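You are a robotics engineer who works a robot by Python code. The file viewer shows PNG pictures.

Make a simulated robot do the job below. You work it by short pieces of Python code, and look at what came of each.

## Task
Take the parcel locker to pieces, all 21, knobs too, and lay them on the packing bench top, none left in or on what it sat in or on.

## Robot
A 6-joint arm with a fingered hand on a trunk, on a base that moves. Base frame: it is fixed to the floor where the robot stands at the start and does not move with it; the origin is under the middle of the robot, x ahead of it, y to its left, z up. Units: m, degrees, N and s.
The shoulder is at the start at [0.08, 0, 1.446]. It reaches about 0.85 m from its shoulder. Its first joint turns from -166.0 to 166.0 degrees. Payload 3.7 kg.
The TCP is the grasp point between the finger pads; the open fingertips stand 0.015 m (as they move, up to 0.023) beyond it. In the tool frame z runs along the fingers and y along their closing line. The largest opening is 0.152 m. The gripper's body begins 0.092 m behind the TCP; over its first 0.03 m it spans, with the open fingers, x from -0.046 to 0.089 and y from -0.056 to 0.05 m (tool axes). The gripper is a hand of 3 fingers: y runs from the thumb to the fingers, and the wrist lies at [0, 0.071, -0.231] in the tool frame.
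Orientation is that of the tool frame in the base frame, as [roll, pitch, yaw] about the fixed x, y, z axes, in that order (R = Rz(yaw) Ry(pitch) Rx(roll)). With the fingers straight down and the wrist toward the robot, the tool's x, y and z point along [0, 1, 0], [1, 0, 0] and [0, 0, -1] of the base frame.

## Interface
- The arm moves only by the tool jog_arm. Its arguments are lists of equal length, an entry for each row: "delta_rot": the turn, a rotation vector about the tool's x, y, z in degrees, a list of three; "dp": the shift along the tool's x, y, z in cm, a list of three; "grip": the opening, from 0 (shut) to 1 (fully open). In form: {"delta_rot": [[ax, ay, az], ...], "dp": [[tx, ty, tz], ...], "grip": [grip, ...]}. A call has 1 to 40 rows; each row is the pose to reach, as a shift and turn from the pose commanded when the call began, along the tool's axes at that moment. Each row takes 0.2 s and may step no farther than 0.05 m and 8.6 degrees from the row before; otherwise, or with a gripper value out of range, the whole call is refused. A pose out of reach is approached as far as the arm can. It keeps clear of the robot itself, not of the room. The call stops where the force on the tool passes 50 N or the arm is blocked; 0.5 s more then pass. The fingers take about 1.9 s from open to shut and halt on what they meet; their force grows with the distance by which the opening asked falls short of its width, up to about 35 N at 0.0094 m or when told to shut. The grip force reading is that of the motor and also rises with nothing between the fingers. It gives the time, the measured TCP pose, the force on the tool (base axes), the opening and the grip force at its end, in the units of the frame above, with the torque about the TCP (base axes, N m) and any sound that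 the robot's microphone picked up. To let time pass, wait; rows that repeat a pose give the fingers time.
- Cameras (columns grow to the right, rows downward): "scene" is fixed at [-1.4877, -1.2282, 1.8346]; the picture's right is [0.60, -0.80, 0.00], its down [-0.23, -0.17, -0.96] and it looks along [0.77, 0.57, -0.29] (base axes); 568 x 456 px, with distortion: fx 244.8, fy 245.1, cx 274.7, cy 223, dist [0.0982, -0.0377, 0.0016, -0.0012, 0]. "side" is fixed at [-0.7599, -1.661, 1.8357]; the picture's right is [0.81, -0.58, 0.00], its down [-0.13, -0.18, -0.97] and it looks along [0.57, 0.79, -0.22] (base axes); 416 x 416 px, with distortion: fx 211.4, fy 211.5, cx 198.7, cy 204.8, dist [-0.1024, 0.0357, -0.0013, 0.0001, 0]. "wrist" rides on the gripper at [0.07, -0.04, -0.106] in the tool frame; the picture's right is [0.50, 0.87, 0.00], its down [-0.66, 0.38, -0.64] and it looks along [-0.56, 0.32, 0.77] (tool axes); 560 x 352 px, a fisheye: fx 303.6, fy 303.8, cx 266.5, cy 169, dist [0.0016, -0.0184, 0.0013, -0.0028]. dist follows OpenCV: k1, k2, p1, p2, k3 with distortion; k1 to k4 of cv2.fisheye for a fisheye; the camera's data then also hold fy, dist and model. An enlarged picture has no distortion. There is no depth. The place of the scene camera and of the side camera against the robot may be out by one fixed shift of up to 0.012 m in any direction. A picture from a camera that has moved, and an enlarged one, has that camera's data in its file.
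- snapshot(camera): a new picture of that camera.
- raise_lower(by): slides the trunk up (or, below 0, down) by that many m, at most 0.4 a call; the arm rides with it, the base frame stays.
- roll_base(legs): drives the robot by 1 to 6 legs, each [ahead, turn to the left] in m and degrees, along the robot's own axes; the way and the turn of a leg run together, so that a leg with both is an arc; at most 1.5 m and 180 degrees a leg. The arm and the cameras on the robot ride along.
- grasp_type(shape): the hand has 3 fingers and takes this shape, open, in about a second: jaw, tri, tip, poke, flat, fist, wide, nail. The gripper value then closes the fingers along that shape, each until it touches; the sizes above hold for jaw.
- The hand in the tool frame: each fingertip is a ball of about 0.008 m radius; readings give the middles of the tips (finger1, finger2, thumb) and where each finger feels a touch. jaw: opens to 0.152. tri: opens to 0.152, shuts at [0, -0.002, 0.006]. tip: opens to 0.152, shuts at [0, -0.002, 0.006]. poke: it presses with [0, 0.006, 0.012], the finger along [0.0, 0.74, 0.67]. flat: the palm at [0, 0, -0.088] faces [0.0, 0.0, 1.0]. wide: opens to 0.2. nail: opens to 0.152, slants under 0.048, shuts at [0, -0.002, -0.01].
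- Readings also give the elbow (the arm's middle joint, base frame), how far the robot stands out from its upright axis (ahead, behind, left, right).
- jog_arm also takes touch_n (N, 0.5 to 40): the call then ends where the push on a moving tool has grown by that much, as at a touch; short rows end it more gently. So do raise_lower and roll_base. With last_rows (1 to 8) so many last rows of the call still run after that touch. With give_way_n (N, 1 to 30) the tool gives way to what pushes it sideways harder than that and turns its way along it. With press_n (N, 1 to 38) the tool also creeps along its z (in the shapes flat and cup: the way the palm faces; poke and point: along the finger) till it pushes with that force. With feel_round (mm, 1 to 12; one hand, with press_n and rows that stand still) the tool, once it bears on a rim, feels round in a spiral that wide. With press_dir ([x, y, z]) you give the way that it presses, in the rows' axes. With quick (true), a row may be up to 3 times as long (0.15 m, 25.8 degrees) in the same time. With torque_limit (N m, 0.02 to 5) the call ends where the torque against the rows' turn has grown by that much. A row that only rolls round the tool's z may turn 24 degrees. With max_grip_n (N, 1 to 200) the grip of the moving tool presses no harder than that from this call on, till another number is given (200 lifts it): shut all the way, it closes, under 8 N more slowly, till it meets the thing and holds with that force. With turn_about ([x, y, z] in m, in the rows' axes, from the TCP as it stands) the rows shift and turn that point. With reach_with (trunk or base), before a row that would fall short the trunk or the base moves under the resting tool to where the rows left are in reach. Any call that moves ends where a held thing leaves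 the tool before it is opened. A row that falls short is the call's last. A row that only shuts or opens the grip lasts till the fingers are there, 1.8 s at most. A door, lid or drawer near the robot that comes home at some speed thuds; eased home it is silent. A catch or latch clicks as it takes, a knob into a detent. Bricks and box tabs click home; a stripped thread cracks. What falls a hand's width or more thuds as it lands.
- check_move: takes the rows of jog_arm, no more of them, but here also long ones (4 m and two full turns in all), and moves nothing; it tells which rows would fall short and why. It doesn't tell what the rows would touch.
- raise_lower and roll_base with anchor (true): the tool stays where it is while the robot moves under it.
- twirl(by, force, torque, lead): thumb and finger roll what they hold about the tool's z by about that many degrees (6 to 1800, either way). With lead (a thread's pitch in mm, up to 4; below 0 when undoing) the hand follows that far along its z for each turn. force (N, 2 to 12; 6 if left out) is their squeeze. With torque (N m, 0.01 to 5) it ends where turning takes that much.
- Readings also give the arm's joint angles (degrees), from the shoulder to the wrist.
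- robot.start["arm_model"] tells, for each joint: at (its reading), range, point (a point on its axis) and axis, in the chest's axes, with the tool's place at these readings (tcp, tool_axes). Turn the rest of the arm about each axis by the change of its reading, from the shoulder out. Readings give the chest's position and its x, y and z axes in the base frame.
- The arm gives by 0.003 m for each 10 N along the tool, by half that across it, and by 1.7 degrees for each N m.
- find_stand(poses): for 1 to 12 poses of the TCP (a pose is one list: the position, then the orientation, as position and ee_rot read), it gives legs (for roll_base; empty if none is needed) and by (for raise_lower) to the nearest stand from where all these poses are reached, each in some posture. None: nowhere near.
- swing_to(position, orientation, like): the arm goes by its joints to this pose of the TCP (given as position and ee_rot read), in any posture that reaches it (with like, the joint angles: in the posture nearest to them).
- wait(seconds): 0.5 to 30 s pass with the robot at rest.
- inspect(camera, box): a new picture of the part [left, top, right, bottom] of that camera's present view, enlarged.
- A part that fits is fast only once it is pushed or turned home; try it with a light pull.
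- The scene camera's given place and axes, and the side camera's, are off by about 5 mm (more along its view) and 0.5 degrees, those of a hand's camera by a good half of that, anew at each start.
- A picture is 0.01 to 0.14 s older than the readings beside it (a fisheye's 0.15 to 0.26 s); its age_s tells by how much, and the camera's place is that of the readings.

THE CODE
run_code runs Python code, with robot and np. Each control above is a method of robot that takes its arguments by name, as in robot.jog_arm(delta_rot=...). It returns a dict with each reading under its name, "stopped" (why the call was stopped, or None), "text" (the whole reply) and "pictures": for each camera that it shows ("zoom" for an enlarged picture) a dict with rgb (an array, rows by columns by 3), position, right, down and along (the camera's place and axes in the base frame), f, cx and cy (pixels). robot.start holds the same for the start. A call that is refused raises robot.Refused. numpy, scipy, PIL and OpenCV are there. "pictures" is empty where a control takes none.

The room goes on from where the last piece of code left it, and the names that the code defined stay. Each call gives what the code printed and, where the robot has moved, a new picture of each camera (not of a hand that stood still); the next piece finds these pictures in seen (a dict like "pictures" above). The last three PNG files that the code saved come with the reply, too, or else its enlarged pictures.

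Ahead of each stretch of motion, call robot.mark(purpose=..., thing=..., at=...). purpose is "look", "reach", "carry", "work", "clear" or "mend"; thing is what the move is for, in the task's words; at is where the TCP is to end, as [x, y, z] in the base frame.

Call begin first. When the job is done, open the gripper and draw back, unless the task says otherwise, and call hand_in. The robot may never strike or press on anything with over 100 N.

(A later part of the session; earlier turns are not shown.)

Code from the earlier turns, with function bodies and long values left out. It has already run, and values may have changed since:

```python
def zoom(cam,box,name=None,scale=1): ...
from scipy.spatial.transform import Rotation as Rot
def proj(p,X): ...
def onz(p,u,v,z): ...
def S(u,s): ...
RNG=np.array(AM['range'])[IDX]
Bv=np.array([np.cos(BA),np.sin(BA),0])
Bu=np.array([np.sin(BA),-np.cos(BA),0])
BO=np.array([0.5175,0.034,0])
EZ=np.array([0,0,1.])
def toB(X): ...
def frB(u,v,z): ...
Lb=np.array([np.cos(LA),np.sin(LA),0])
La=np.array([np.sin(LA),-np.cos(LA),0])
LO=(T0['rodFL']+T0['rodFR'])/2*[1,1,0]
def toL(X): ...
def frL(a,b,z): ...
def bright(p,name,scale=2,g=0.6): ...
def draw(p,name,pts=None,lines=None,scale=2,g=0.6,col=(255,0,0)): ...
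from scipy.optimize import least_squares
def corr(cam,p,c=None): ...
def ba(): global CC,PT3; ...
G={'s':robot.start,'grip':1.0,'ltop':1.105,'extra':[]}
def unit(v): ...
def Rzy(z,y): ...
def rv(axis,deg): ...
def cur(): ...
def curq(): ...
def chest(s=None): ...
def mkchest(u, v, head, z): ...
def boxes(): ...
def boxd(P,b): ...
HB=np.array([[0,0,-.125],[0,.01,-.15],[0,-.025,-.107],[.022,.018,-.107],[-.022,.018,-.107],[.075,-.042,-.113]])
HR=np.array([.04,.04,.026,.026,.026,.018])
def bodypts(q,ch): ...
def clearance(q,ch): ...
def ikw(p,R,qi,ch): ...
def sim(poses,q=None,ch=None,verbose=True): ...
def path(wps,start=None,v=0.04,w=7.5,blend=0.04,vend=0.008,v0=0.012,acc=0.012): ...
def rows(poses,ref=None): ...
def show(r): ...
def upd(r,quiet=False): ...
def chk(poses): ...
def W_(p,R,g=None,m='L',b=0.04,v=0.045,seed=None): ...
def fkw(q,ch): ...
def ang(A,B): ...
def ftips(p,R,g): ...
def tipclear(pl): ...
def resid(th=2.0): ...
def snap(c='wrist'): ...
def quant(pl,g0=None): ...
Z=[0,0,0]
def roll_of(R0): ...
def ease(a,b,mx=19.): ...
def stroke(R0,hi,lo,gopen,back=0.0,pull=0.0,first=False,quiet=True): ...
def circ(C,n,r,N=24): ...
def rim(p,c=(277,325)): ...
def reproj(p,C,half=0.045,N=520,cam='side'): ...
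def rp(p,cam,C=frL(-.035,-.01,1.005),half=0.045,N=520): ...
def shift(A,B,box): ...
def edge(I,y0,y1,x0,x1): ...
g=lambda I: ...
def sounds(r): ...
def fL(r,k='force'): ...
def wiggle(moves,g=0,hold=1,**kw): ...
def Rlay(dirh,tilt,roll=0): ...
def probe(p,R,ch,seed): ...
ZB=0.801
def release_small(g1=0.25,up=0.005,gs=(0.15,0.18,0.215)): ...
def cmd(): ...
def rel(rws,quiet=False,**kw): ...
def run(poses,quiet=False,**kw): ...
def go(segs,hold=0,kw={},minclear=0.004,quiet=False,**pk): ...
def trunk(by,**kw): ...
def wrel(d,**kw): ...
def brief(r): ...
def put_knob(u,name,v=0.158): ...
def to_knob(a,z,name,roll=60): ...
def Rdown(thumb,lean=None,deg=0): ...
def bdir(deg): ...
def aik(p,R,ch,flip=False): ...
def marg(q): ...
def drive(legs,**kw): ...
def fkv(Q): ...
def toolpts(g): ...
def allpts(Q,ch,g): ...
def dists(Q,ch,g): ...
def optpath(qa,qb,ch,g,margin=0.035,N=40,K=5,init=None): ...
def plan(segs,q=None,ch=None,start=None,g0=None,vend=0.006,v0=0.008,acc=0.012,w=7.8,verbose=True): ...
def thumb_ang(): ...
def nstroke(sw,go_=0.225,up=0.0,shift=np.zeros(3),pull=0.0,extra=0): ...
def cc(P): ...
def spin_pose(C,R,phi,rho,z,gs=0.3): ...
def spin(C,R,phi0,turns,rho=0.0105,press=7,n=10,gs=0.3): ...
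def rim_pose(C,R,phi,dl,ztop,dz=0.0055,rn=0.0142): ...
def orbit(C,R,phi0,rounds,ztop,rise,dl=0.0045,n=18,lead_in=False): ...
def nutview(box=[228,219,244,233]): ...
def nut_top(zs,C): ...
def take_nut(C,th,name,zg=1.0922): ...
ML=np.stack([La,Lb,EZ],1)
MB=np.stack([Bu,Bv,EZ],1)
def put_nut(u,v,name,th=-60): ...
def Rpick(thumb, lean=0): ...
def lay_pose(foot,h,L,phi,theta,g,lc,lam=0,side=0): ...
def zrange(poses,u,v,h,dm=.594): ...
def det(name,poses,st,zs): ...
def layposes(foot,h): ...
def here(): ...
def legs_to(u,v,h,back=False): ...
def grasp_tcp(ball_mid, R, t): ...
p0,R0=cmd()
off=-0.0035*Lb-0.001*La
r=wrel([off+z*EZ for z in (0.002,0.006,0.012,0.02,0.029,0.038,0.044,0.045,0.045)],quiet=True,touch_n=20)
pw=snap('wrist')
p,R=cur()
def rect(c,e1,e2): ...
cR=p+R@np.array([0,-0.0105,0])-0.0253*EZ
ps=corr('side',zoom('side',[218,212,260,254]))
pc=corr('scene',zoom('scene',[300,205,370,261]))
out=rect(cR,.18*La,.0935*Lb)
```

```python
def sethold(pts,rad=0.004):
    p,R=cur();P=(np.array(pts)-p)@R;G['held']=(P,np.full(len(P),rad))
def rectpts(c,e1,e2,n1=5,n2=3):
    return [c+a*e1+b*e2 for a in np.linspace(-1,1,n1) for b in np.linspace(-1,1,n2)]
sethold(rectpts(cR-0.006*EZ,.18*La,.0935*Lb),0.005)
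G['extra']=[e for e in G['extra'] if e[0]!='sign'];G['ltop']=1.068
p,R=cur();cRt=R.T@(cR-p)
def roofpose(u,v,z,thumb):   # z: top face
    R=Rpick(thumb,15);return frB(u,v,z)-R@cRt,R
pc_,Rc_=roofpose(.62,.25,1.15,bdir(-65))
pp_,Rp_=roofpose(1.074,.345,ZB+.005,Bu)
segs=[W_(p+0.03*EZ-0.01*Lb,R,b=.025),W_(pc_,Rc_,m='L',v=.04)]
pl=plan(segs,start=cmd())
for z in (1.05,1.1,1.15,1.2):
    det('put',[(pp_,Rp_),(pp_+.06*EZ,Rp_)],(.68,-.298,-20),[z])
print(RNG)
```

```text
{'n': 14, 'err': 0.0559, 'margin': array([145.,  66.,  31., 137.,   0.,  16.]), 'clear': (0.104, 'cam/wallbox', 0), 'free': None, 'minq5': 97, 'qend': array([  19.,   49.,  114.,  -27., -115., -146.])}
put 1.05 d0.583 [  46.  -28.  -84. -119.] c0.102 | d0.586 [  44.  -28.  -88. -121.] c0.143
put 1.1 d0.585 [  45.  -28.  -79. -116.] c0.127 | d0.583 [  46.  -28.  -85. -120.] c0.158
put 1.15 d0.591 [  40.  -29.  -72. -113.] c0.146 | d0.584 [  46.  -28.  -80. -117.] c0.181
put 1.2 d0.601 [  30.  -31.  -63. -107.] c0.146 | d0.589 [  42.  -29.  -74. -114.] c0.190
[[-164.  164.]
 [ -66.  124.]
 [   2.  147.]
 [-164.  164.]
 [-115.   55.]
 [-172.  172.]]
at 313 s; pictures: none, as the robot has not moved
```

```python
for (u,v,z,th) in [(.68,.27,1.10,-70),(.70,.28,1.10,-72),(.72,.27,1.11,-75)]:
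    pc_,Rc_=roofpose(u,v,z,bdir(th))
    pm_,Rm_=roofpose(.46,.29,1.145,bdir(-30))
    segs=[W_(p+0.03*EZ-0.008*Lb,R,b=.025),W_(pm_,Rm_,v=.04,b=.12),W_(pc_,Rc_,m='L',v=.04)]
    pl=plan(segs,start=cmd())
    D=dists(G['QR'],chest(),0.1)[0];print([ (b[0],round(float(D[2:,22:,k].min()),3)) for k,b in enumerate(boxes())])
```

```text
{'n': 15, 'err': 0.014, 'margin': array([139.,  66.,  36., 141.,   0.,  16.]), 'clear': (0.103, 'cam/wallbox', 0), 'free': None, 'minq5': 96, 'qend': array([  25.,   45.,  104.,  -23., -110., -140.])}
[('bench', 0.288), ('wall', 0.049), ('wallbox', -0.006), ('shelf', 0.37), ('bracket', 0.325), ('locker', 0.044), ('rodL', 0.065), ('rodR', 0.038), ('door2', 0.063), ('smalls', 0.31)]
{'n': 16, 'err': 0.0139, 'margin': array([137.,  66.,  37., 141.,   0.,  16.]), 'clear': (0.103, 'cam/wallbox', 0), 'free': None, 'minq5': 96, 'qend': array([  27.,   47.,  100.,  -23., -108., -139.])}
[('bench', 0.288), ('wall', 0.044), ('wallbox', -0.011), ('shelf', 0.37), ('bracket', 0.322), ('locker', 0.048), ('rodL', 0.062), ('rodR', 0.039), ('door2', 0.064), ('smalls', 0.31)]
{'n': 16, 'err': 0.0146, 'margin': array([135.,  66.,  37., 140.,   0.,  16.]), 'clear': (0.103, 'cam/wallbox', 0), 'free': None, 'minq5': 96, 'qend': array([  29.,   48.,  100.,  -24., -109., -139.])}
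[('bench', 0.298), ('wall', 0.047), ('wallbox', -0.008), ('shelf', 0.37), ('bracket', 0.324), ('locker', 0.053), ('rodL', 0.064), ('rodR', 0.042), ('door2', 0.064), ('smalls', 0.311)]
at 313 s; pictures: none, as the robot has not moved
```

```python
p1=p+0.028*EZ-0.045*bdir(24)
pl=plan([W_(p+0.02*EZ-0.005*bdir(24),R,b=.02),W_(p1,R)],start=cmd())
q1=G['QR'][-1];u0,v0,h0=here()
def sweep(q,u,v,hs,z,g=.1):
    o={}
    for h in hs:
        D=dists(q[None],mkchest(u,v,h,z),g)[0][0]
        for k,b in enumerate(boxes()): o[b[0]]=min(o.get(b[0],9),round(float(D[:,k].min()),3))
    return o
print(sweep(q1,u0,v0,np.arange(h0,-91,-2),1.36))
Hsave=G['held'];G['held']=None
def pickpose(a,b,z,thumb,lean,t=.005):
    R=Rpick(thumb,lean);return grasp_tcp(frL(a,b,z),R,t),R
for st in [(.68,-.298,-20),(.66,-.298,-35),(.68,-.298,-30),(.65,-.298,-45)]:
    print(st,'roof',zrange([(pp_,Rp_),(pp_+.06*EZ,Rp_)],*st))
    a=pickpose(.168,.085,1.057,-La,-20);print('  sideR',zrange([a,(a[0]+.04*EZ,a[1])],*st),'slot5',zrange(layposes(frB(1.15,.075,ZB),Bu),*st))
    for th,ln in ((Lb,0),(Lb,15),(-Lb,0),(-Lb,15),(-Lb,-15)):
        a=pickpose(.088,-.005,1.057,th,ln);print('  doorR',th@Lb>0,ln,zrange([a],*st),zrange([a,(a[0]+.135*EZ,a[1])],*st),end=';')
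    print('\n  row4',zrange(layposes(frB(.675,.527,ZB),Bv),*st))
G['held']=Hsave
```

```text
{'n': 4, 'err': 0.0, 'margin': array([145.,  67.,  53., 162.,   9.,  16.]), 'clear': (0.102, 'cam/wallbox', 0), 'free': None, 'minq5': 96, 'qend': array([ -19.,   54.,   94.,   -2., -106., -156.])}
{'bench': 0.323, 'wall': 0.03, 'wallbox': -0.025, 'shelf': 0.162, 'bracket': 0.247, 'locker': 0.066, 'rodL': 0.045, 'rodR': 0.044, 'door2': 0.064, 'smalls': 0.309}
(0.68, -0.298, -20) roof (np.float64(1.0), np.float64(1.16))
  sideR (np.float64(1.1), np.float64(1.48)) slot5 (np.float64(1.32), np.float64(1.48))
  doorR True 0 (np.float64(1.1), np.float64(1.48)) (np.float64(1.22), np.float64(1.48));  doorR True 15 (np.float64(1.0), np.float64(1.48)) (np.float64(1.14), np.float64(1.48));  doorR False 0 None None;  doorR False 15 None None;  doorR False -15 None None;
  row4 (np.float64(1.18), np.float64(1.3))
(0.66, -0.298, -35) roof (np.float64(1.08), np.float64(1.1))
  sideR (np.float64(1.12), np.float64(1.48)) slot5 (np.float64(1.32), np.float64(1.48))
  doorR True 0 (np.float64(1.12), np.float64(1.48)) (np.float64(1.24), np.float64(1.48));  doorR True 15 (np.float64(1.02), np.float64(1.48)) (np.float64(1.16), np.float64(1.48));  doorR False 0 None None;  doorR False 15 None None;  doorR False -15 None None;
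  row4 (np.float64(1.16), np.float64(1.26))
(0.68, -0.298, -30) roof (np.float64(1.0), np.float64(1.16))
  sideR (np.float64(1.12), np.float64(1.48)) slot5 (np.float64(1.32), np.float64(1.48))
  doorR True 0 (np.float64(1.14), np.float64(1.46)) (np.float64(1.26), np.float64(1.46));  doorR True 15 (np.float64(1.02), np.float64(1.48)) (np.float64(1.16), np.float64(1.48));  doorR False 0 None None;  doorR False 15 None None;  doorR False -15 None None;
  row4 (np.float64(1.16), np.float64(1.28))
(0.65, -0.298, -45) roof None
  sideR (np.float64(1.14), np.float64(1.46)) slot5 (np.float64(1.32), np.float64(1.48))
  doorR True 0 (np.float64(1.14), np.float64(1.46)) (np.float64(1.26), np.float64(1.46));  doorR True 15 (np.float64(1.04), np.float64(1.48)) (np.float64(1.16), np.float64(1.48));  doorR False 0 None None;  doorR False 15 None None;  doorR False -15 None None;
  row4 (np.float64(1.14), np.float64(1.24))
at 313 s; pictures: none, as the robot has not moved
```

```python
Rt=rv(La,5)@R
p1=p+0.03*EZ-0.06*Lb+0.08*La
pl=plan([W_(p+0.022*EZ-0.005*bdir(24),R,b=.02),W_(p1,Rt)],start=cmd())
q1=G['QR'][-1];print(sweep(q1,u0,v0,np.arange(h0,-91,-2),1.36),sweep(q1,.68,-.298,np.arange(-91,-25,2),1.36),sweep(q1,.68,-.298,[-28],1.15))
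print(legs_to(.68,-.298,-28))
```

```text
{'n': 6, 'err': 0.0, 'margin': array([145.,  67.,  38., 162.,   5.,  11.]), 'clear': (0.102, 'cam/wallbox', 0), 'free': None, 'minq5': 96, 'qend': array([ -12.,   49.,  109.,    2., -110., -161.])}
{'bench': 0.294, 'wall': 0.073, 'wallbox': 0.018, 'shelf': 0.187, 'bracket': 0.318, 'locker': 0.061, 'rodL': 0.074, 'rodR': 0.055, 'door2': 0.059, 'smalls': 0.285} {'bench': 0.294, 'wall': 0.074, 'wallbox': 0.019, 'shelf': 0.198, 'bracket': 0.684, 'locker': 0.23, 'rodL': 0.565, 'rodR': 0.281, 'door2': 0.309, 'smalls': 0.403} {'bench': 0.084, 'wall': 0.075, 'wallbox': 0.146, 'shelf': 0.39, 'bracket': 0.818, 'locker': 0.231, 'rodL': 0.591, 'rodR': 0.322, 'door2': 0.313, 'smalls': 0.288}
[[0, -95.53339366067597], [0.1940819074393848, 0], [0, 62.2380562989172]]
at 313 s; pictures: none, as the robot has not moved
```

```python
robot.mark(purpose='carry',thing='roof of the parcel locker',at=[float(x) for x in pp_])
r=go([W_(p+0.022*EZ-0.005*bdir(24),R,b=.02),W_(p1,Rt)],quiet=True);brief(r)
assert r['stopped'] is None and r['finger_force']>25
ps=corr('side',zoom('side',[218,212,266,260]));P_,R_=cur()
draw(ps,'a.png',pts=P_+G['held'][0]@R_.T,scale=2)
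```

```text
None 315.0 L [0.0795 0.0205 1.1699] F [ 0.2948 -0.3363 -3.2   ] M [-0.0362 -0.0198  0.01  ] w 0.0165 34.9 []
at 315 s; pictures: scene, wrist, side, a.png
```

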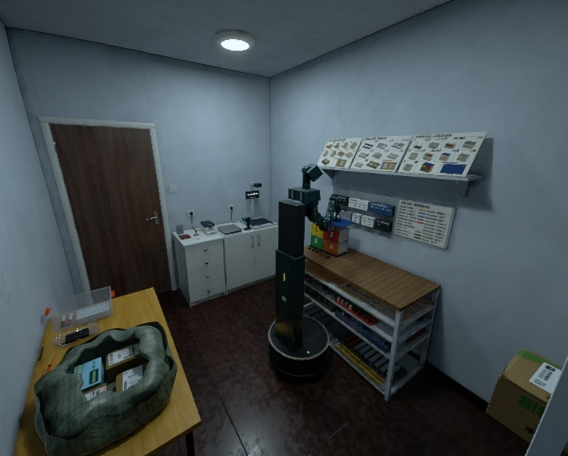

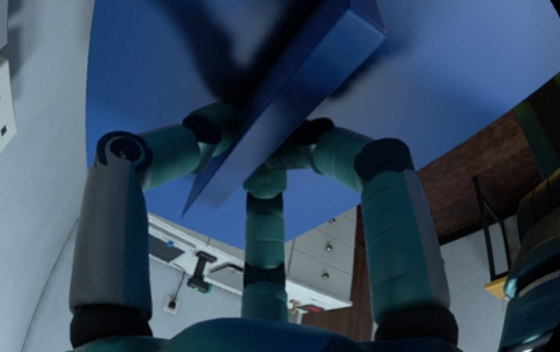

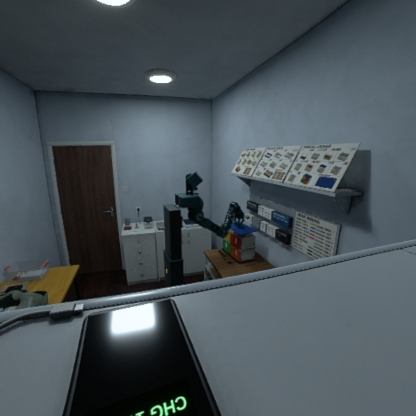

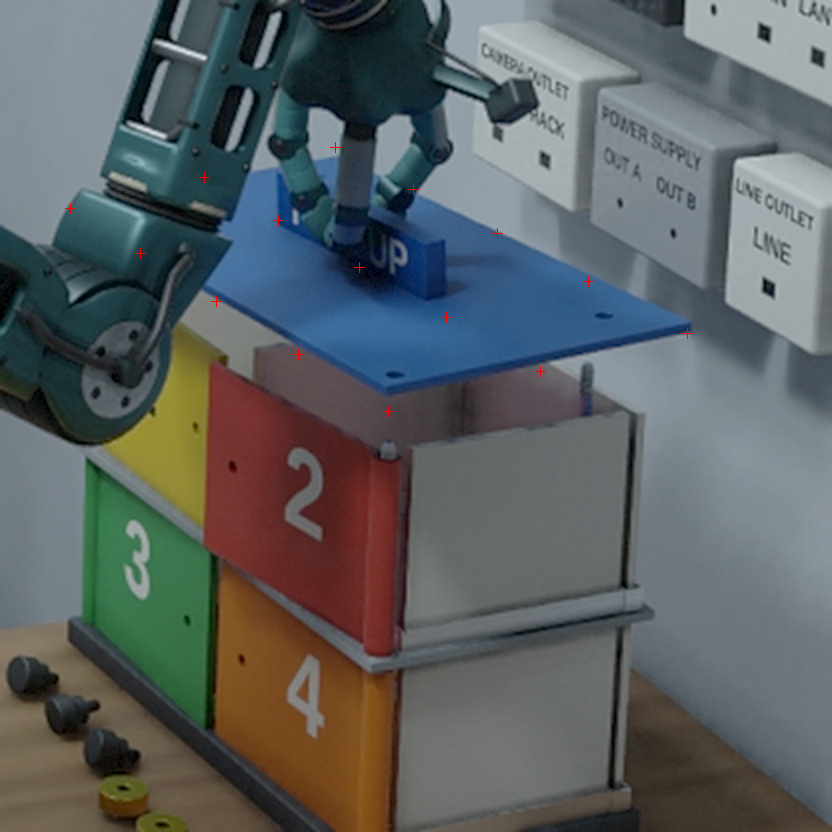

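```python
r=drive([[0,-97.5],[0.196,0],[0,64]]);brief(r);print(here())
zoom('scene',[285,200,450,335],'z2.png')
```

```text
{'stopped': None, 'time': 323.6, 'position': [0.5159, -0.8179, 1.1686], 'force': [0.2, 0.5, -3.6], 'moment': [0.04, 0.03, 0.02], 'width': 0.0164, 'finger_force': 35.3, 'joint angles': [-12.2, 48.2, 0.0, 108.6, 2.1, -109.8, -160.7]} L [ 0.6225 -0.02    1.1686] B [0.8334 0.2685 1.1686] chest z 1.3604
   touch : [[0.003, -0.0005, 0.0051], [-0.003, -0.0009, 0.0079], [0.0001, -0.017, 0.0058]]
   stops so far : 1
base [ 0.6837 -0.3046] -28.75154803753326
None 323.6 L [ 0.6225 -0.02    1.1686] F [-0.5344  0.0668 -3.6   ] M [-0.0392  0.0311  0.02  ] w 0.0164 35.3 []
(np.float64(0.6828009667481109), np.float64(-0.3031175936563718), np.float64(-28.83925438317449))
at 324 s; pictures: scene, wrist, side, z2.png
```

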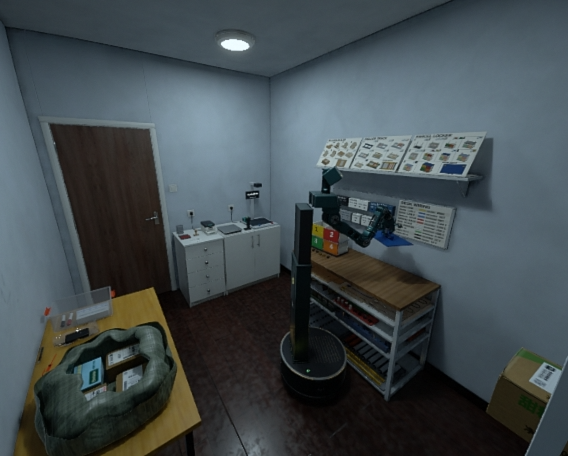

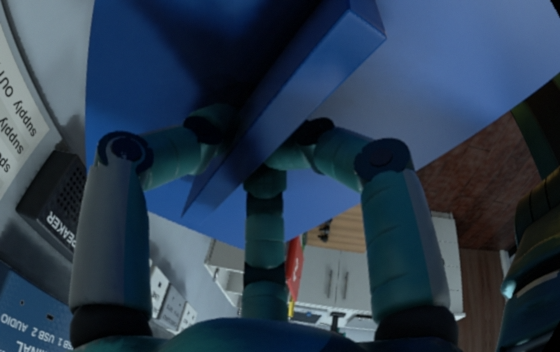

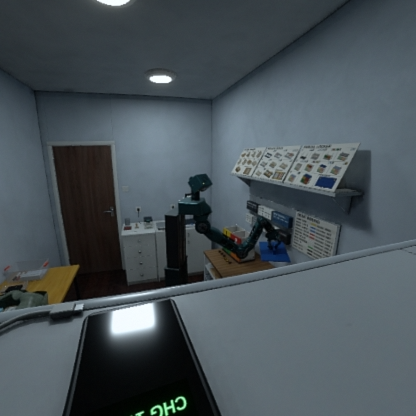

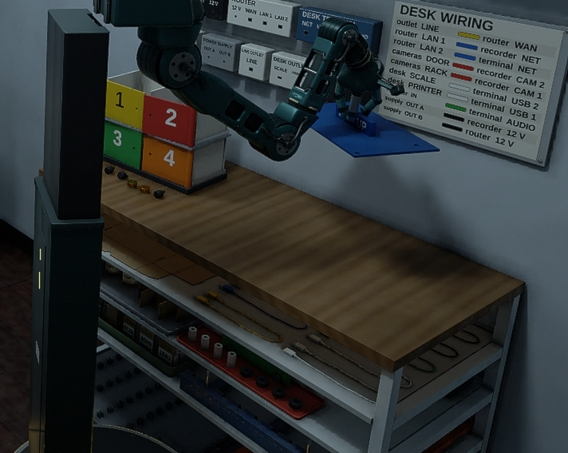

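```python
P_,R_=cur();H=P_+G['held'][0]@R_.T
pc=corr('scene',zoom('scene',[368,218,418,258]));ps=corr('side',zoom('side',[254,232,296,274]))
draw(pc,'b.png',pts=H[[0,2,12,14]],scale=2);draw(ps,'a.png',pts=H[[0,2,12,14]],scale=2)
print([toB(x) for x in H[[0,2,12,14]]])
pl_=corr('scene',zoom('scene',[305,215,355,255]));bright(pl_,'c.png',2)
```

```text
[array([0.6374, 0.2865, 1.1301]), array([0.7283, 0.4491, 1.1461]), array([0.9515, 0.1107, 1.1305]), array([1.0425, 0.2733, 1.1466])]
at 324 s; pictures: b.png, a.png, c.png
```

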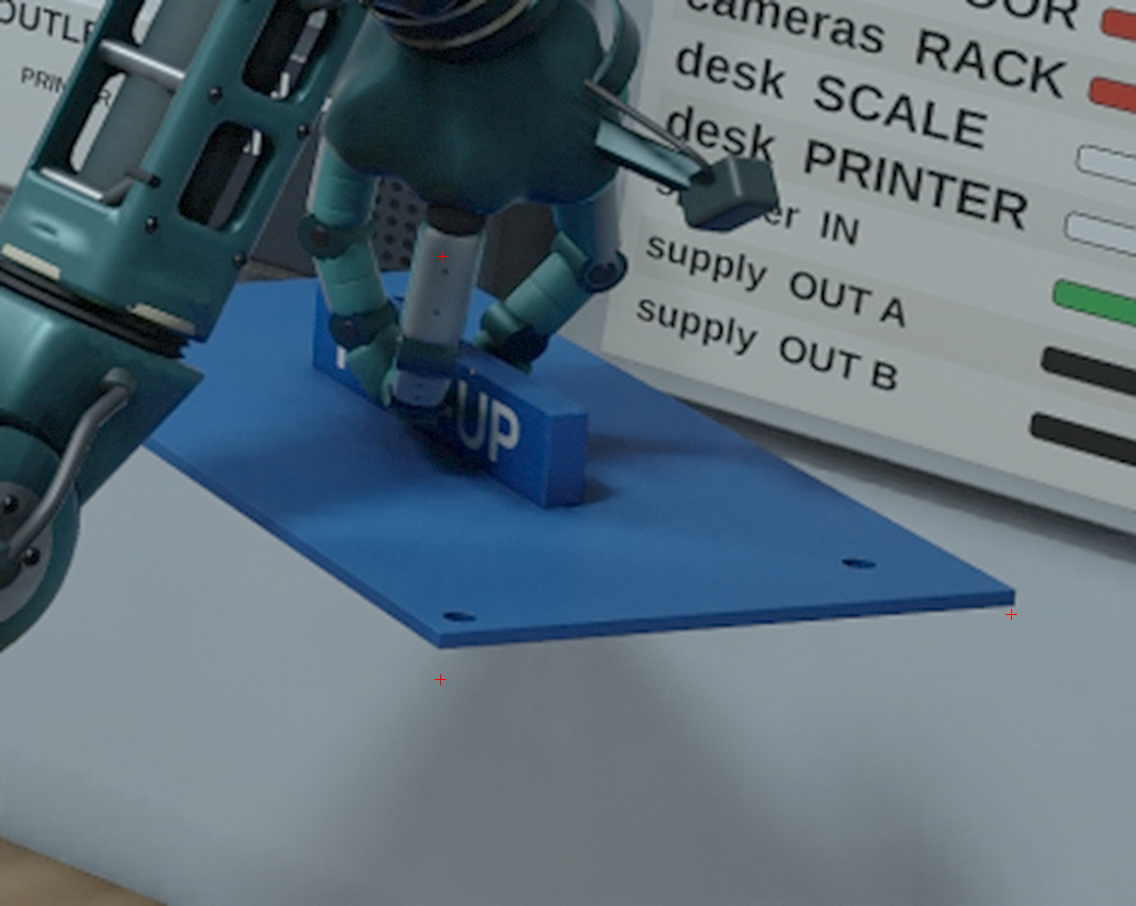

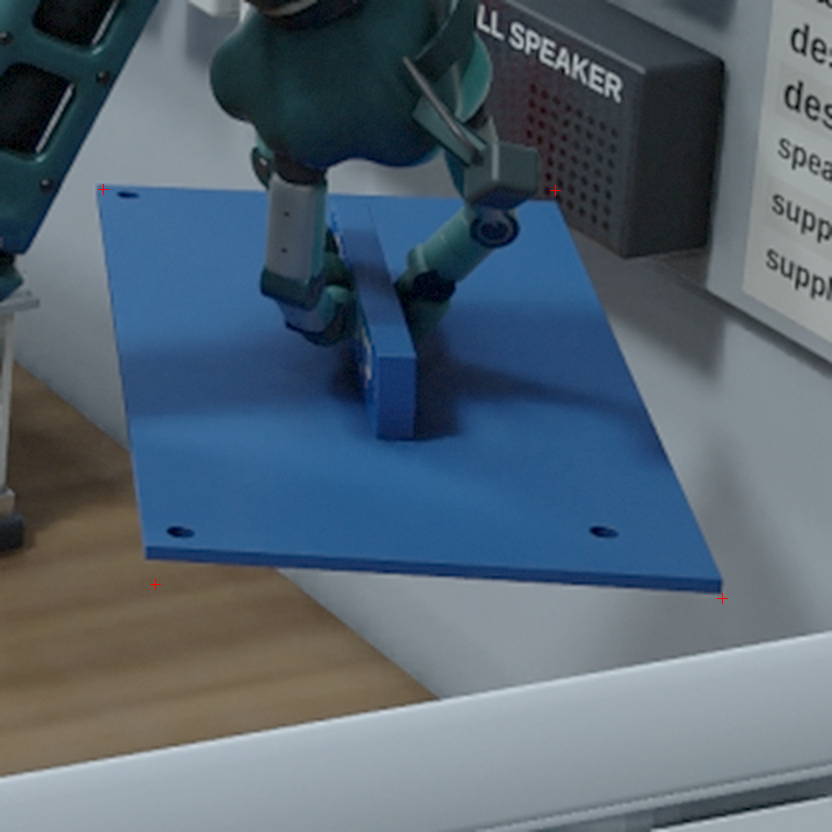

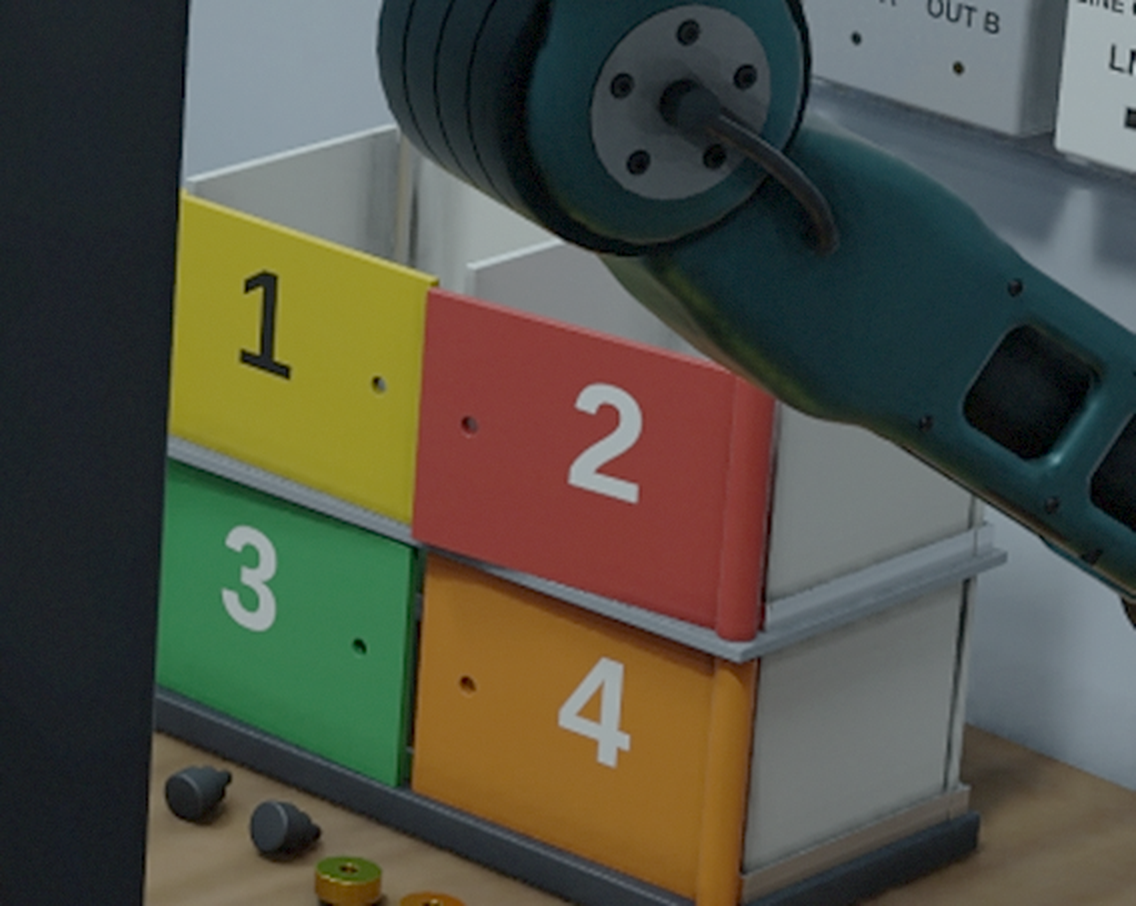

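```python
def fitpose(model,obs,c0,M0,prior=0.0):
    # model: points in part frame; obs: (pic,index,(u,v) at scale 2)
    def res(x):
        M=Rot.from_rotvec(x[3:]).as_matrix()@M0;X=c0+x[:3]+np.array(model)@M.T
        return np.r_[np.concatenate([proj(p,X[[i]])[0]-np.array([S(uv[0],2),S(uv[1],2)]) for p,i,uv in obs]),prior*x[:3]*1000,prior*np.degrees(x[3:])]
    s=least_squares(res,np.zeros(6));return c0+s.x[:3],Rot.from_rotvec(s.x[3:]).as_matrix()@M0,np.abs(s.fun).max()
mod=[[-.18,-.0935,0],[-.18,.0935,0],[.18,-.0935,0],[.18,.0935,0]]
e1=unit(H[12]-H[0]);e2=unit(H[2]-H[0]);M0=np.stack([e1,e2,np.cross(e1,e2)],1)
c,M,e=fitpose(mod,[(ps,0,(98,184)),(ps,1,(556,201)),(ps,2,(146,547)),(ps,3,(721,579)),(pc,2,(440,634)),(pc,3,(1014,591))],H[7]+.006*EZ,M0)
print(toB(c),M[2],e,R_.T@(c-P_),cRt)
cRt=R_.T@(c-P_);MRt=R_.T@M
sethold(rectpts(c-0.0025*M[:,2],.18*M[:,0],.0935*M[:,1]),0.0025)
Mt=np.stack([-Bv,Bu,EZ],1);Rp_=Mt@MRt.T;pp_=frB(1.072,.342,ZB+.005)-Rp_@cRt
print(Rp_.T@Rpick(Bu,15),toB(pp_))
st=here()
for z in (1.08,1.12,1.15,1.18): det('put',[(pp_,Rp_),(pp_+.06*EZ,Rp_)],st,[z])
print(sweep(curq(),st[0],st[1],[st[2]],1.14))
```

```text
[0.8424 0.2759 1.1449] [0.0367 0.0482 0.9982] 1.7429079238904706 [ 0.0103 -0.0088  0.0226] [ 0.0065 -0.0105  0.0244]
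[[ 0.9994 -0.0084  0.034 ]
 [ 0.0071  0.9993  0.0372]
 [-0.0342 -0.0369  0.9987]] [1.0623 0.3452 0.8303]
put 1.08 d0.575 [  51.  -30.  -82. -116.] c0.100 | d0.575 [  51.  -30.  -87. -119.] c0.134
put 1.12 d0.579 [  49.  -31.  -77. -113.] c0.123 | d0.574 [  52.  -30.  -84. -117.] c0.150
put 1.15 d0.583 [  46.  -31.  -73. -111.] c0.143 | d0.576 [  51.  -30.  -81. -115.] c0.165
put 1.18 d0.589 [  41.  -32.  -69. -108.] c0.143 | d0.579 [  49.  -31.  -77. -113.] c0.183
{'bench': 0.073, 'wall': 0.085, 'wallbox': 0.169, 'shelf': 0.404, 'bracket': 0.839, 'locker': 0.247, 'rodL': 0.611, 'rodR': 0.343, 'door2': 0.33, 'smalls': 0.296}
at 324 s; pictures: none, as the robot has not moved
```

```python
r=trunk(-0.18);brief(r)
r=go([W_(pp_+.045*EZ-.012*Bv,Rp_,b=.035),W_(pp_+.009*EZ,Rp_,v=.02)],hold=1);brief(r)
P_,R_=cur();H=P_+G['held'][0]@R_.T
pc=corr('scene',zoom('scene',[370,262,450,326]));draw(pc,'b.png',pts=H[[0,2,12,14]],scale=2)
```

```text
{'stopped': None, 'time': 326.4, 'position': [0.517, -0.8173, 0.9909], 'force': [0.4, 1.2, -4.2], 'moment': [0.04, 0.02, -0.01], 'width': 0.0164, 'finger_force': 35.1, 'joint angles': [-12.2, 48.4, 0.0, 108.5, 2.0, -109.9, -160.7]} L [ 0.6216 -0.0191  0.9909] B [0.8325 0.2693 0.9909] chest z 1.1792
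   touch : [[0.003, -0.0008, 0.0052], [-0.0029, -0.0004, 0.0085], [0.0, -0.017, 0.0061]]
   stops so far : 1
None 326.4 L [ 0.6216 -0.0191  0.9909] F [-1.2622  0.083  -4.2   ] M [-0.0295  0.0336 -0.01  ] w 0.0164 35.1 []
{'n': 13, 'err': 0.0, 'margin': array([152.,  65.,  39., 132.,   6.,  12.]), 'clear': (0.106, 'upper/bench', 3), 'free': None, 'minq5': 70, 'qend': array([  -2.,   59.,   43.,  -32.,  -70., -109.])}
{'stopped': None, 'time': 329.4, 'position': [0.5114, -1.059, 0.8375], 'force': [-0.1, 0.1, -3.3], 'moment': [0.03, -0.01, 0.04], 'width': 0.0164, 'finger_force': 35.1, 'joint angles': [-1.8, 59.4, 0.0, 42.6, -31.8, -69.7, -108.6]} L [0.8569 0.0367 0.8375] B [1.0619 0.3457 0.8375] chest z 1.1792
   touch : [None, [-0.0027, -0.0001, 0.0073], [-0.0002, -0.0167, 0.0059]]
   joints allow a turn about the tool's z of : [10.0, -50.0]
   stops so far : 1
None 329.4 L [0.8569 0.0367 0.8375] F [-0.0714 -0.1221 -3.3   ] M [0.0021 0.0316 0.04  ] w 0.0164 35.1 []
at 329 s; pictures: scene, wrist, side, b.png
```

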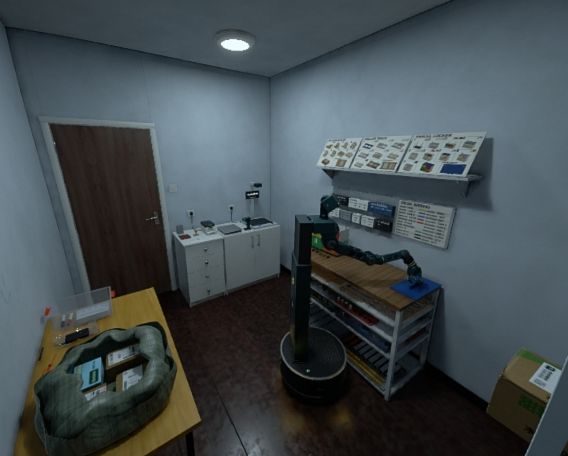

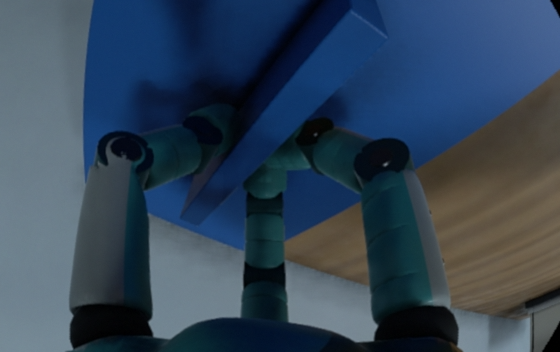

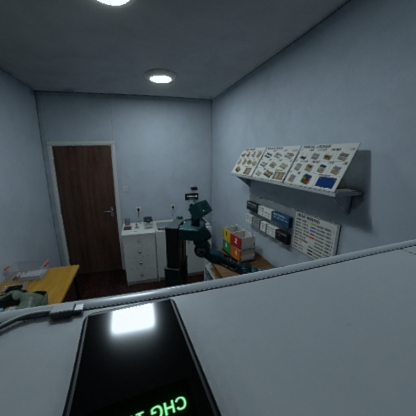

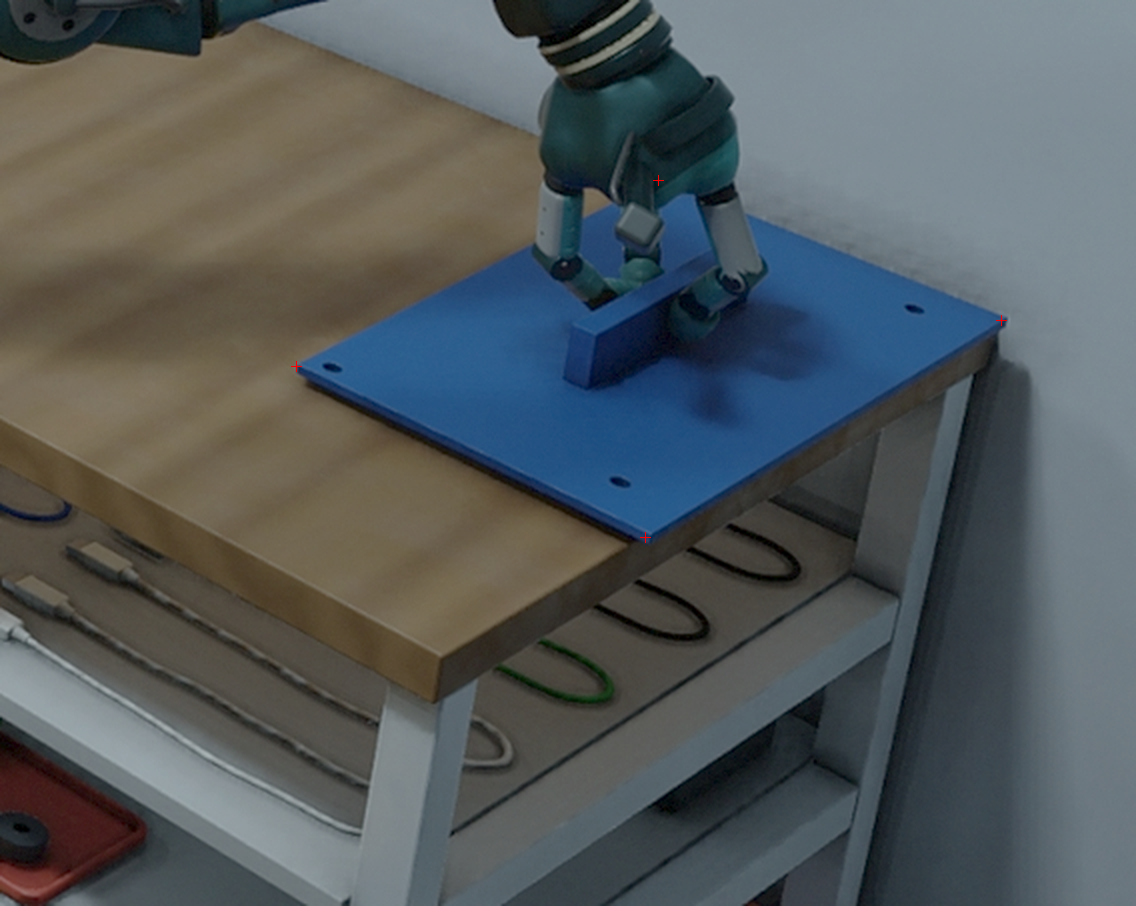

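```python
r=wrel([-.004*Bu-.003*EZ,-.006*Bu-.006*EZ,-.006*Bu-.009*EZ,-.006*Bu-.012*EZ,-.006*Bu-.015*EZ],quiet=True,touch_n=3.5);brief(r);print(toB(r['position']))
```

```text
stopped in row 5: the force on the tool changed by as much as was asked; the commanded pose now lies on the row's line, as far along as the tool got 331.0 L [0.8527 0.0375 0.8286] F [ 0.744   0.7117 -1.9   ] M [0.0138 0.0656 0.03  ] w 0.0165 34.9 []
[1.0577 0.3461 0.8286]
at 331 s; pictures: scene, wrist, side
```

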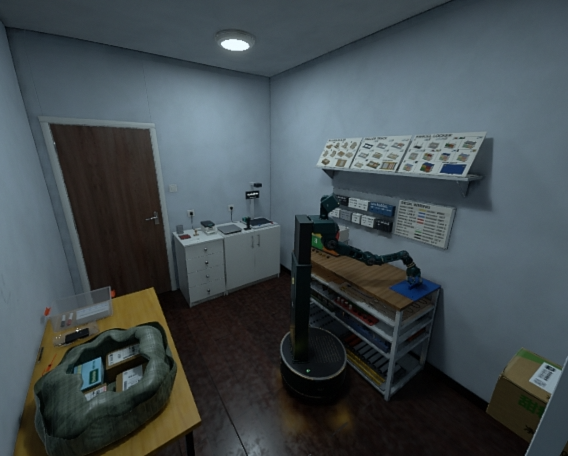

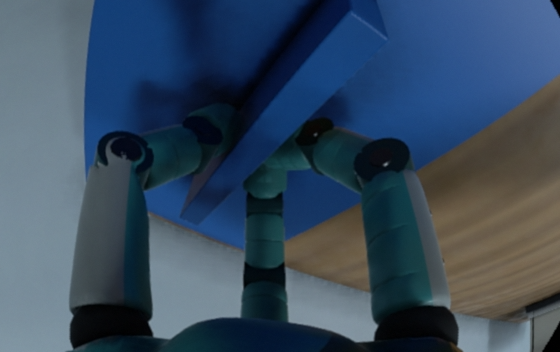

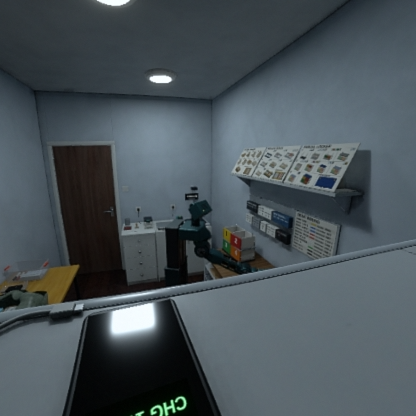

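```python
robot.mark(purpose='clear',thing='roof of the parcel locker',at=[float(x) for x in cur()[0]+.05*EZ])
r=rel([(Z,Z,0.3)],quiet=True);brief(r)
G['held']=None
G['extra']+= [('roof',BO,MB,[.972,.16,ZB],[1.162,.525,ZB+.006]),('sign',BO,MB,[1.058,.26,ZB],[1.074,.425,ZB+.04])]
ps=corr('side',zoom('side',[220,220,256,256]));bright(ps,'a.png',2.5)
pc=corr('scene',zoom('scene',[370,262,450,326]));bright(pc,'b.png',2)
```

```text
None 332.6 L [0.8527 0.0374 0.8288] F [0.235  0.6817 0.4   ] M [-0.0193 -0.0051 -0.01  ] w 0.0455 0.0 []
at 333 s; pictures: scene, wrist, side, a.png, b.png
```

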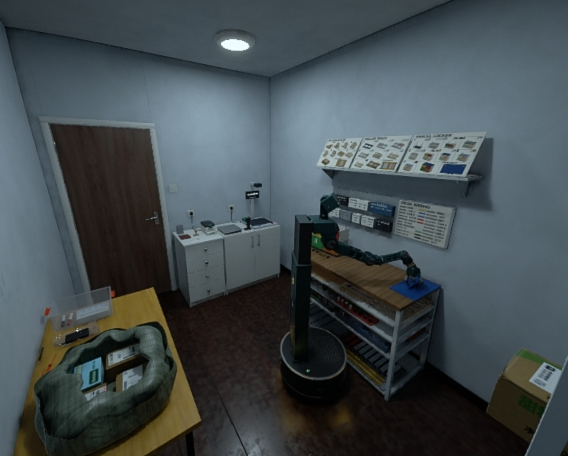

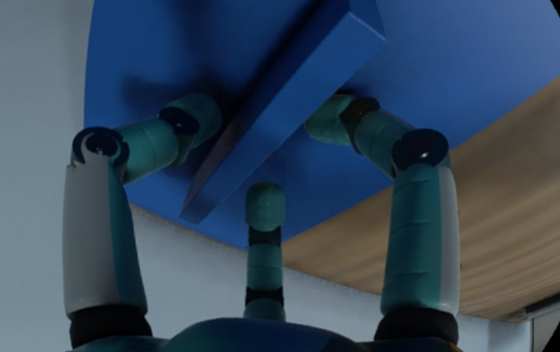

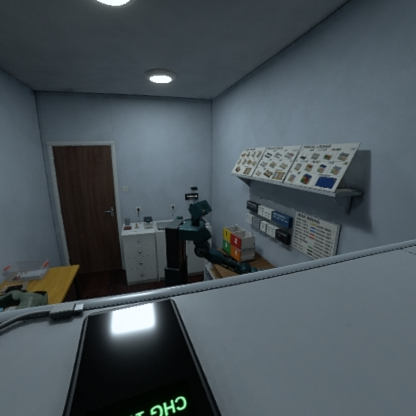

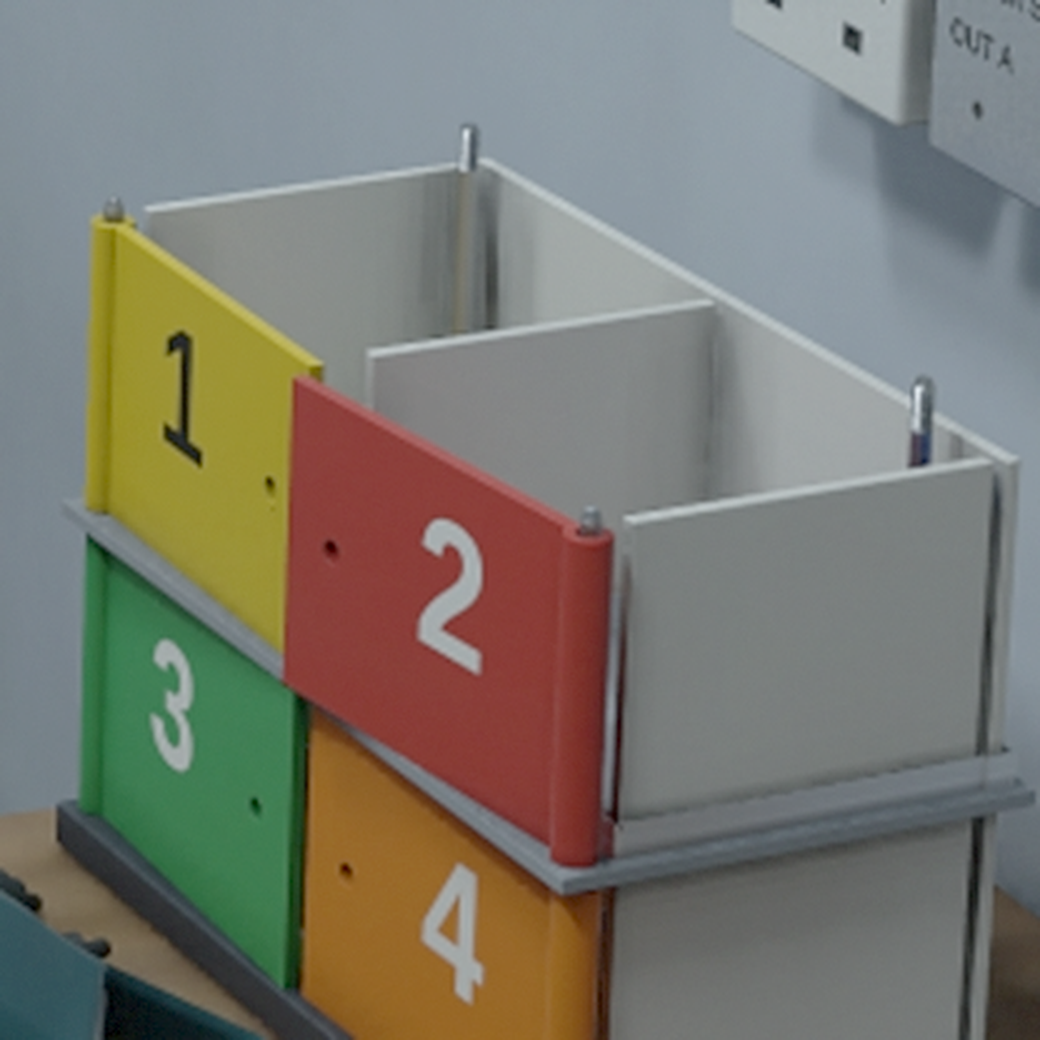

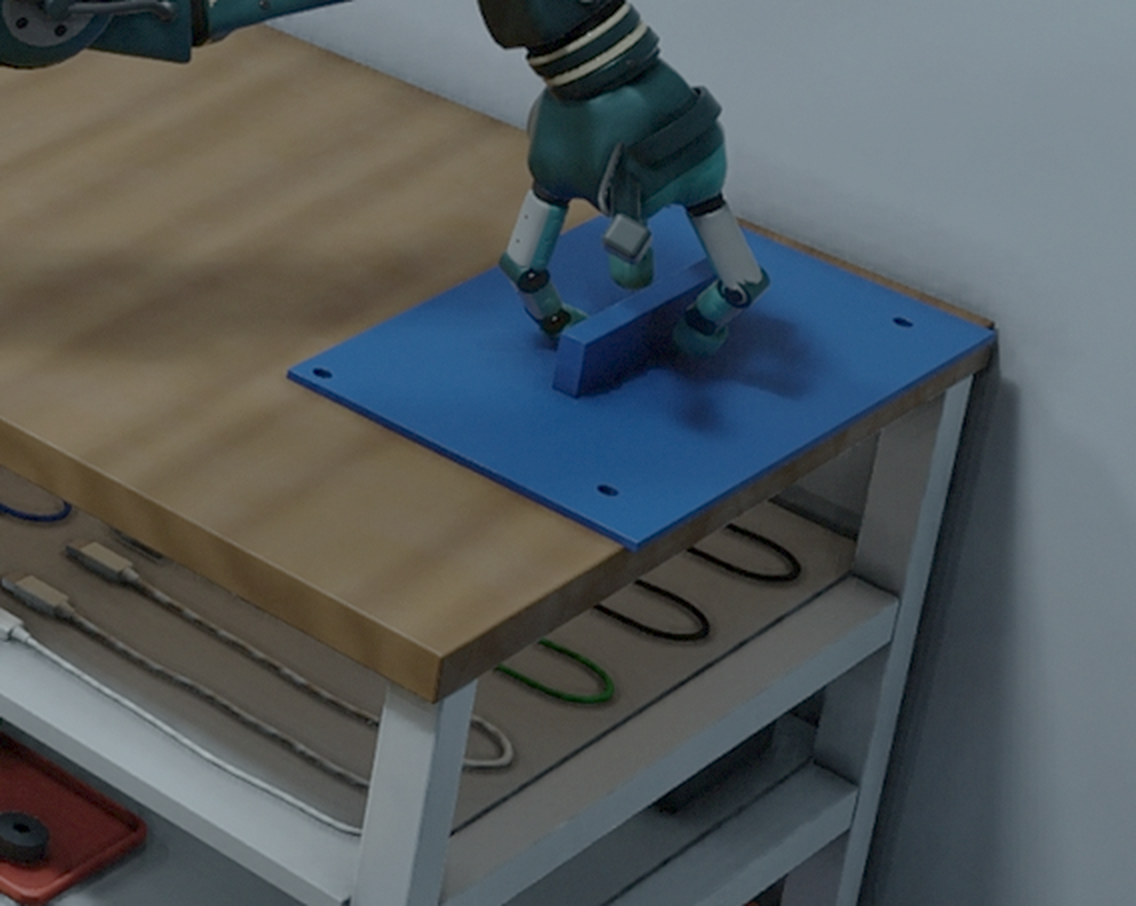

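```python
pts={'sLf':(147,208),'sLb':(480,160),'bL':(487,159),'bR':(1017,458),'mF':(370,352),'mB':(712,302),'sRf':(630,518),'sRb':(995,461),'d1':(318,367),'d1h':(113,218),'d2':(300,378),'d2h':(590,535)}
for k,(u,v) in pts.items(): print(k,[toL(onz(ps,S(u,2.5),S(v,2.5),z))[:2] for z in (1.064,1.066)])
k=lambda u,v:(S(u,2),S(v,2))
for uv in [(288,374),(636,545),(996,329)]: print(toB(onz(pc,*k(*uv),ZB+.005)))
```

```text
sLf [array([-0.1723,  0.0173]), array([-0.1673,  0.0145])]
sLb [array([-0.1721,  0.1648]), array([-0.1671,  0.1616])]
bL [array([-0.1721,  0.1679]), array([-0.167 ,  0.1648])]
bR [array([0.1701, 0.1678]), array([0.1742, 0.1647])]
mF [array([-0.0035,  0.0166]), array([0.0011, 0.0139])]
mB [array([-0.0004,  0.1583]), array([0.0042, 0.1551])]
sRf [array([0.1654, 0.0169]), array([0.1696, 0.0141])]
sRb [array([0.1695, 0.1593]), array([0.1737, 0.1561])]
d1 [array([ 0.0025, -0.0081]), array([ 0.007 , -0.0108])]
d1h [array([-0.1671, -0.0002]), array([-0.1621, -0.0029])]
d2 [array([ 0.0095, -0.0195]), array([ 0.0141, -0.0221])]
d2h [array([ 0.173 , -0.0034]), array([ 0.1771, -0.0061])]
[0.9772 0.1582 0.806 ]
[1.1638 0.1586 0.806 ]
[1.1639 0.5198 0.806 ]
at 333 s; pictures: none, as the robot has not moved
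```

```python
st=here();print(st,chest()[0][2])
nD=-np.sin(np.radians(5.7))*La+np.cos(np.radians(5.7))*Lb
for lean in (0,8,15):
    a=pickpose(.095,-.0075,1.056,nD,lean,.006)
    det('pick %d'%lean,[a,(a[0]+.135*EZ,a[1])],st,[1.18,1.24])
    foot=frB(.675,.527,ZB)
    L=[lay_pose(foot,Bv,.119,42,42,.08,.11,lean),lay_pose(foot,Bv,.119,12,43,.2,.116,lean),lay_pose(foot,Bv,.119,9,47,.9,.122,lean),lay_pose(foot,Bv,.119,9,52,.9,.13,lean)]
    det('lay',L,st,[1.14,1.18,1.24])
print(HB,HR)
```

```text
(np.float64(0.6822435045333615), np.float64(-0.30363647310203024), np.float64(-28.867812244115026)) 1.1792
pick 0 1.18 d0.573 [  52.  -22.  -96. -154.] c0.107 | d0.614
pick 0 1.24 d0.565 [  57.  -21.  -93. -153.] c0.106 | d0.593 [  39.  -22.  -95. -154.] c0.107
lay 1.14 d0.559 [  60.   -1. -111.    4.] c0.103 | d0.546 [  66.   -1. -111.    5.] c0.091 | d0.589 [  41.   -0. -105.    4.] c0.074 | d0.605 [  23.    0. -100.    4.] c0.057
lay 1.18 d0.564 [  58.   -1. -106.    4.] c0.103 | d0.555 [  62.   -1. -104.    5.] c0.116 | d0.594 [ 37.  -0. -99.   4.] c0.074 | d0.610
lay 1.24 d0.576 [ 51.  -1. -96.   5.] c0.103 | d0.572 [ 53.  -1. -93.   5.] c0.116 | d0.607 [ 17.  -0. -82.   5.] c0.074 | d0.621
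pick 8 1.18 d0.555 [  62.  -14.  -98. -152.] c0.113 | d0.597 [  35.  -14.  -95. -152.] c0.112
pick 8 1.24 d0.546 [  66.  -14.  -94. -151.] c0.112 | d0.575 [  51.  -15.  -99. -153.] c0.114
lay 1.14 d0.564 [  57.   -8. -110.   11.] c0.101 | d0.552 [  63.   -7. -110.   11.] c0.096 | d0.595 [  37.   -7. -104.   11.] c0.072 | d0.610
lay 1.18 d0.569 [  55.   -7. -105.   11.] c0.101 | d0.560 [  59.   -7. -104.   12.] c0.115 | d0.600 [ 32.  -6. -97.  12.] c0.072 | d0.615
lay 1.24 d0.582 [ 47.  -7. -95.  13.] c0.101 | d0.578 [ 50.  -7. -93.  13.] c0.115 | d0.612 | d0.626
pick 15 1.18 d0.540 [  68.   -8.  -98. -150.] c0.109 | d0.581 [  47.   -8.  -99. -150.] c0.119
pick 15 1.24 d0.532 [  72.   -8.  -94. -149.] c0.109 | d0.559 [  60.   -8. -101. -150.] c0.120
lay 1.14 d0.573 [  52.  -13. -109.   16.] c0.098 | d0.561 [  59.  -13. -109.   17.] c0.105 | d0.603 [ 27. -12. -99.  18.] c0.068 | d0.618
lay 1.18 d0.578 [  49.  -13. -103.   18.] c0.098 | d0.570 [  54.  -13. -103.   18.] c0.112 | d0.609 | d0.623
lay 1.24 d0.591 [ 40. -13. -93.  20.] c0.098 | d0.587 [ 43. -12. -91.  21.] c0.112 | d0.621 | d0.635
[[ 0.     0.    -0.125]
 [ 0.     0.01  -0.15 ]
 [ 0.    -0.025 -0.107]
 [ 0.022  0.018 -0.107]
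 [-0.022  0.018 -0.107]
 [ 0.075 -0.042 -0.113]] [0.04  0.04  0.026 0.026 0.026 0.018]
at 333 s; pictures: none, as the robot has not moved
```

```python
G['extra']=[e for e in G['extra'] if e[0]!='door2']+[('door2',LO,ML,[0,-0.022,0.945],[0.1,0,1.066])]
gD,RD=pickpose(.095,-.0075,1.056,nD,8,.006)
p,R=cmd()
segs=[W_(p+.05*EZ-.01*Bv,R,b=.035),W_(gD+.075*EZ,RD,g=.34,m='O',b=.03),W_(gD+.04*EZ,RD,v=.025)]
pl=plan(segs,start=cmd())
print([toB(x[0]).round(2) for x in pl[::3]])
```

```text
{'n': 23, 'err': 0.0, 'margin': array([ 93.,  38.,  44., 132.,   5.,  19.]), 'clear': (0.071, 'hand/sign', 0), 'free': (0.035, 'tip/locker', 17), 'minq5': 71, 'qend': array([ -71.,   81.,   57.,  -15.,  -99., -153.])}
[array([1.06, 0.34, 0.84]), array([0.99, 0.34, 0.91]), array([0.87, 0.35, 0.96]), array([0.75, 0.35, 1.  ]), array([0.63, 0.33, 1.05]), array([0.5 , 0.3 , 1.09]), array([0.38, 0.26, 1.12]), array([0.31, 0.23, 1.11])]
at 333 s; pictures: none, as the robot has not moved
```

```python
robot.mark(purpose='reach',thing='door 2 (red) of the parcel locker',at=[float(x) for x in gD])
r=go(segs,hold=2,quiet=True);brief(r)
def model_lines(z=1.065):
    L=[[frL(a,.015,z),frL(a,.16,z)] for a in (-.168,0,.168)]+[[frL(-.172,.165,z),frL(.172,.165,z)]]
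    return L
pw=corr('wrist',snap('wrist'))
draw(pw,'w.png',lines=model_lines()+[[frL(.006,-.0165,1.065),frL(.17,0,1.065)],[frL(-.17,0,1.065),frL(-.003,-.005,1.065)]],pts=np.array([frL(.095,-.0075,1.065),frL(.17,0,1.0715)]))
ps=corr('side',zoom('side',[220,216,256,252]));bright(ps,'a.png',2)
```

```text
None 337.7 L [ 0.0957 -0.0129  1.1009] F [ 0.0851 -1.1148 -0.2   ] M [-0.0249  0.0555  0.    ] w 0.0511 0.1 []
at 338 s; pictures: scene, wrist, side, w.png, a.png
```

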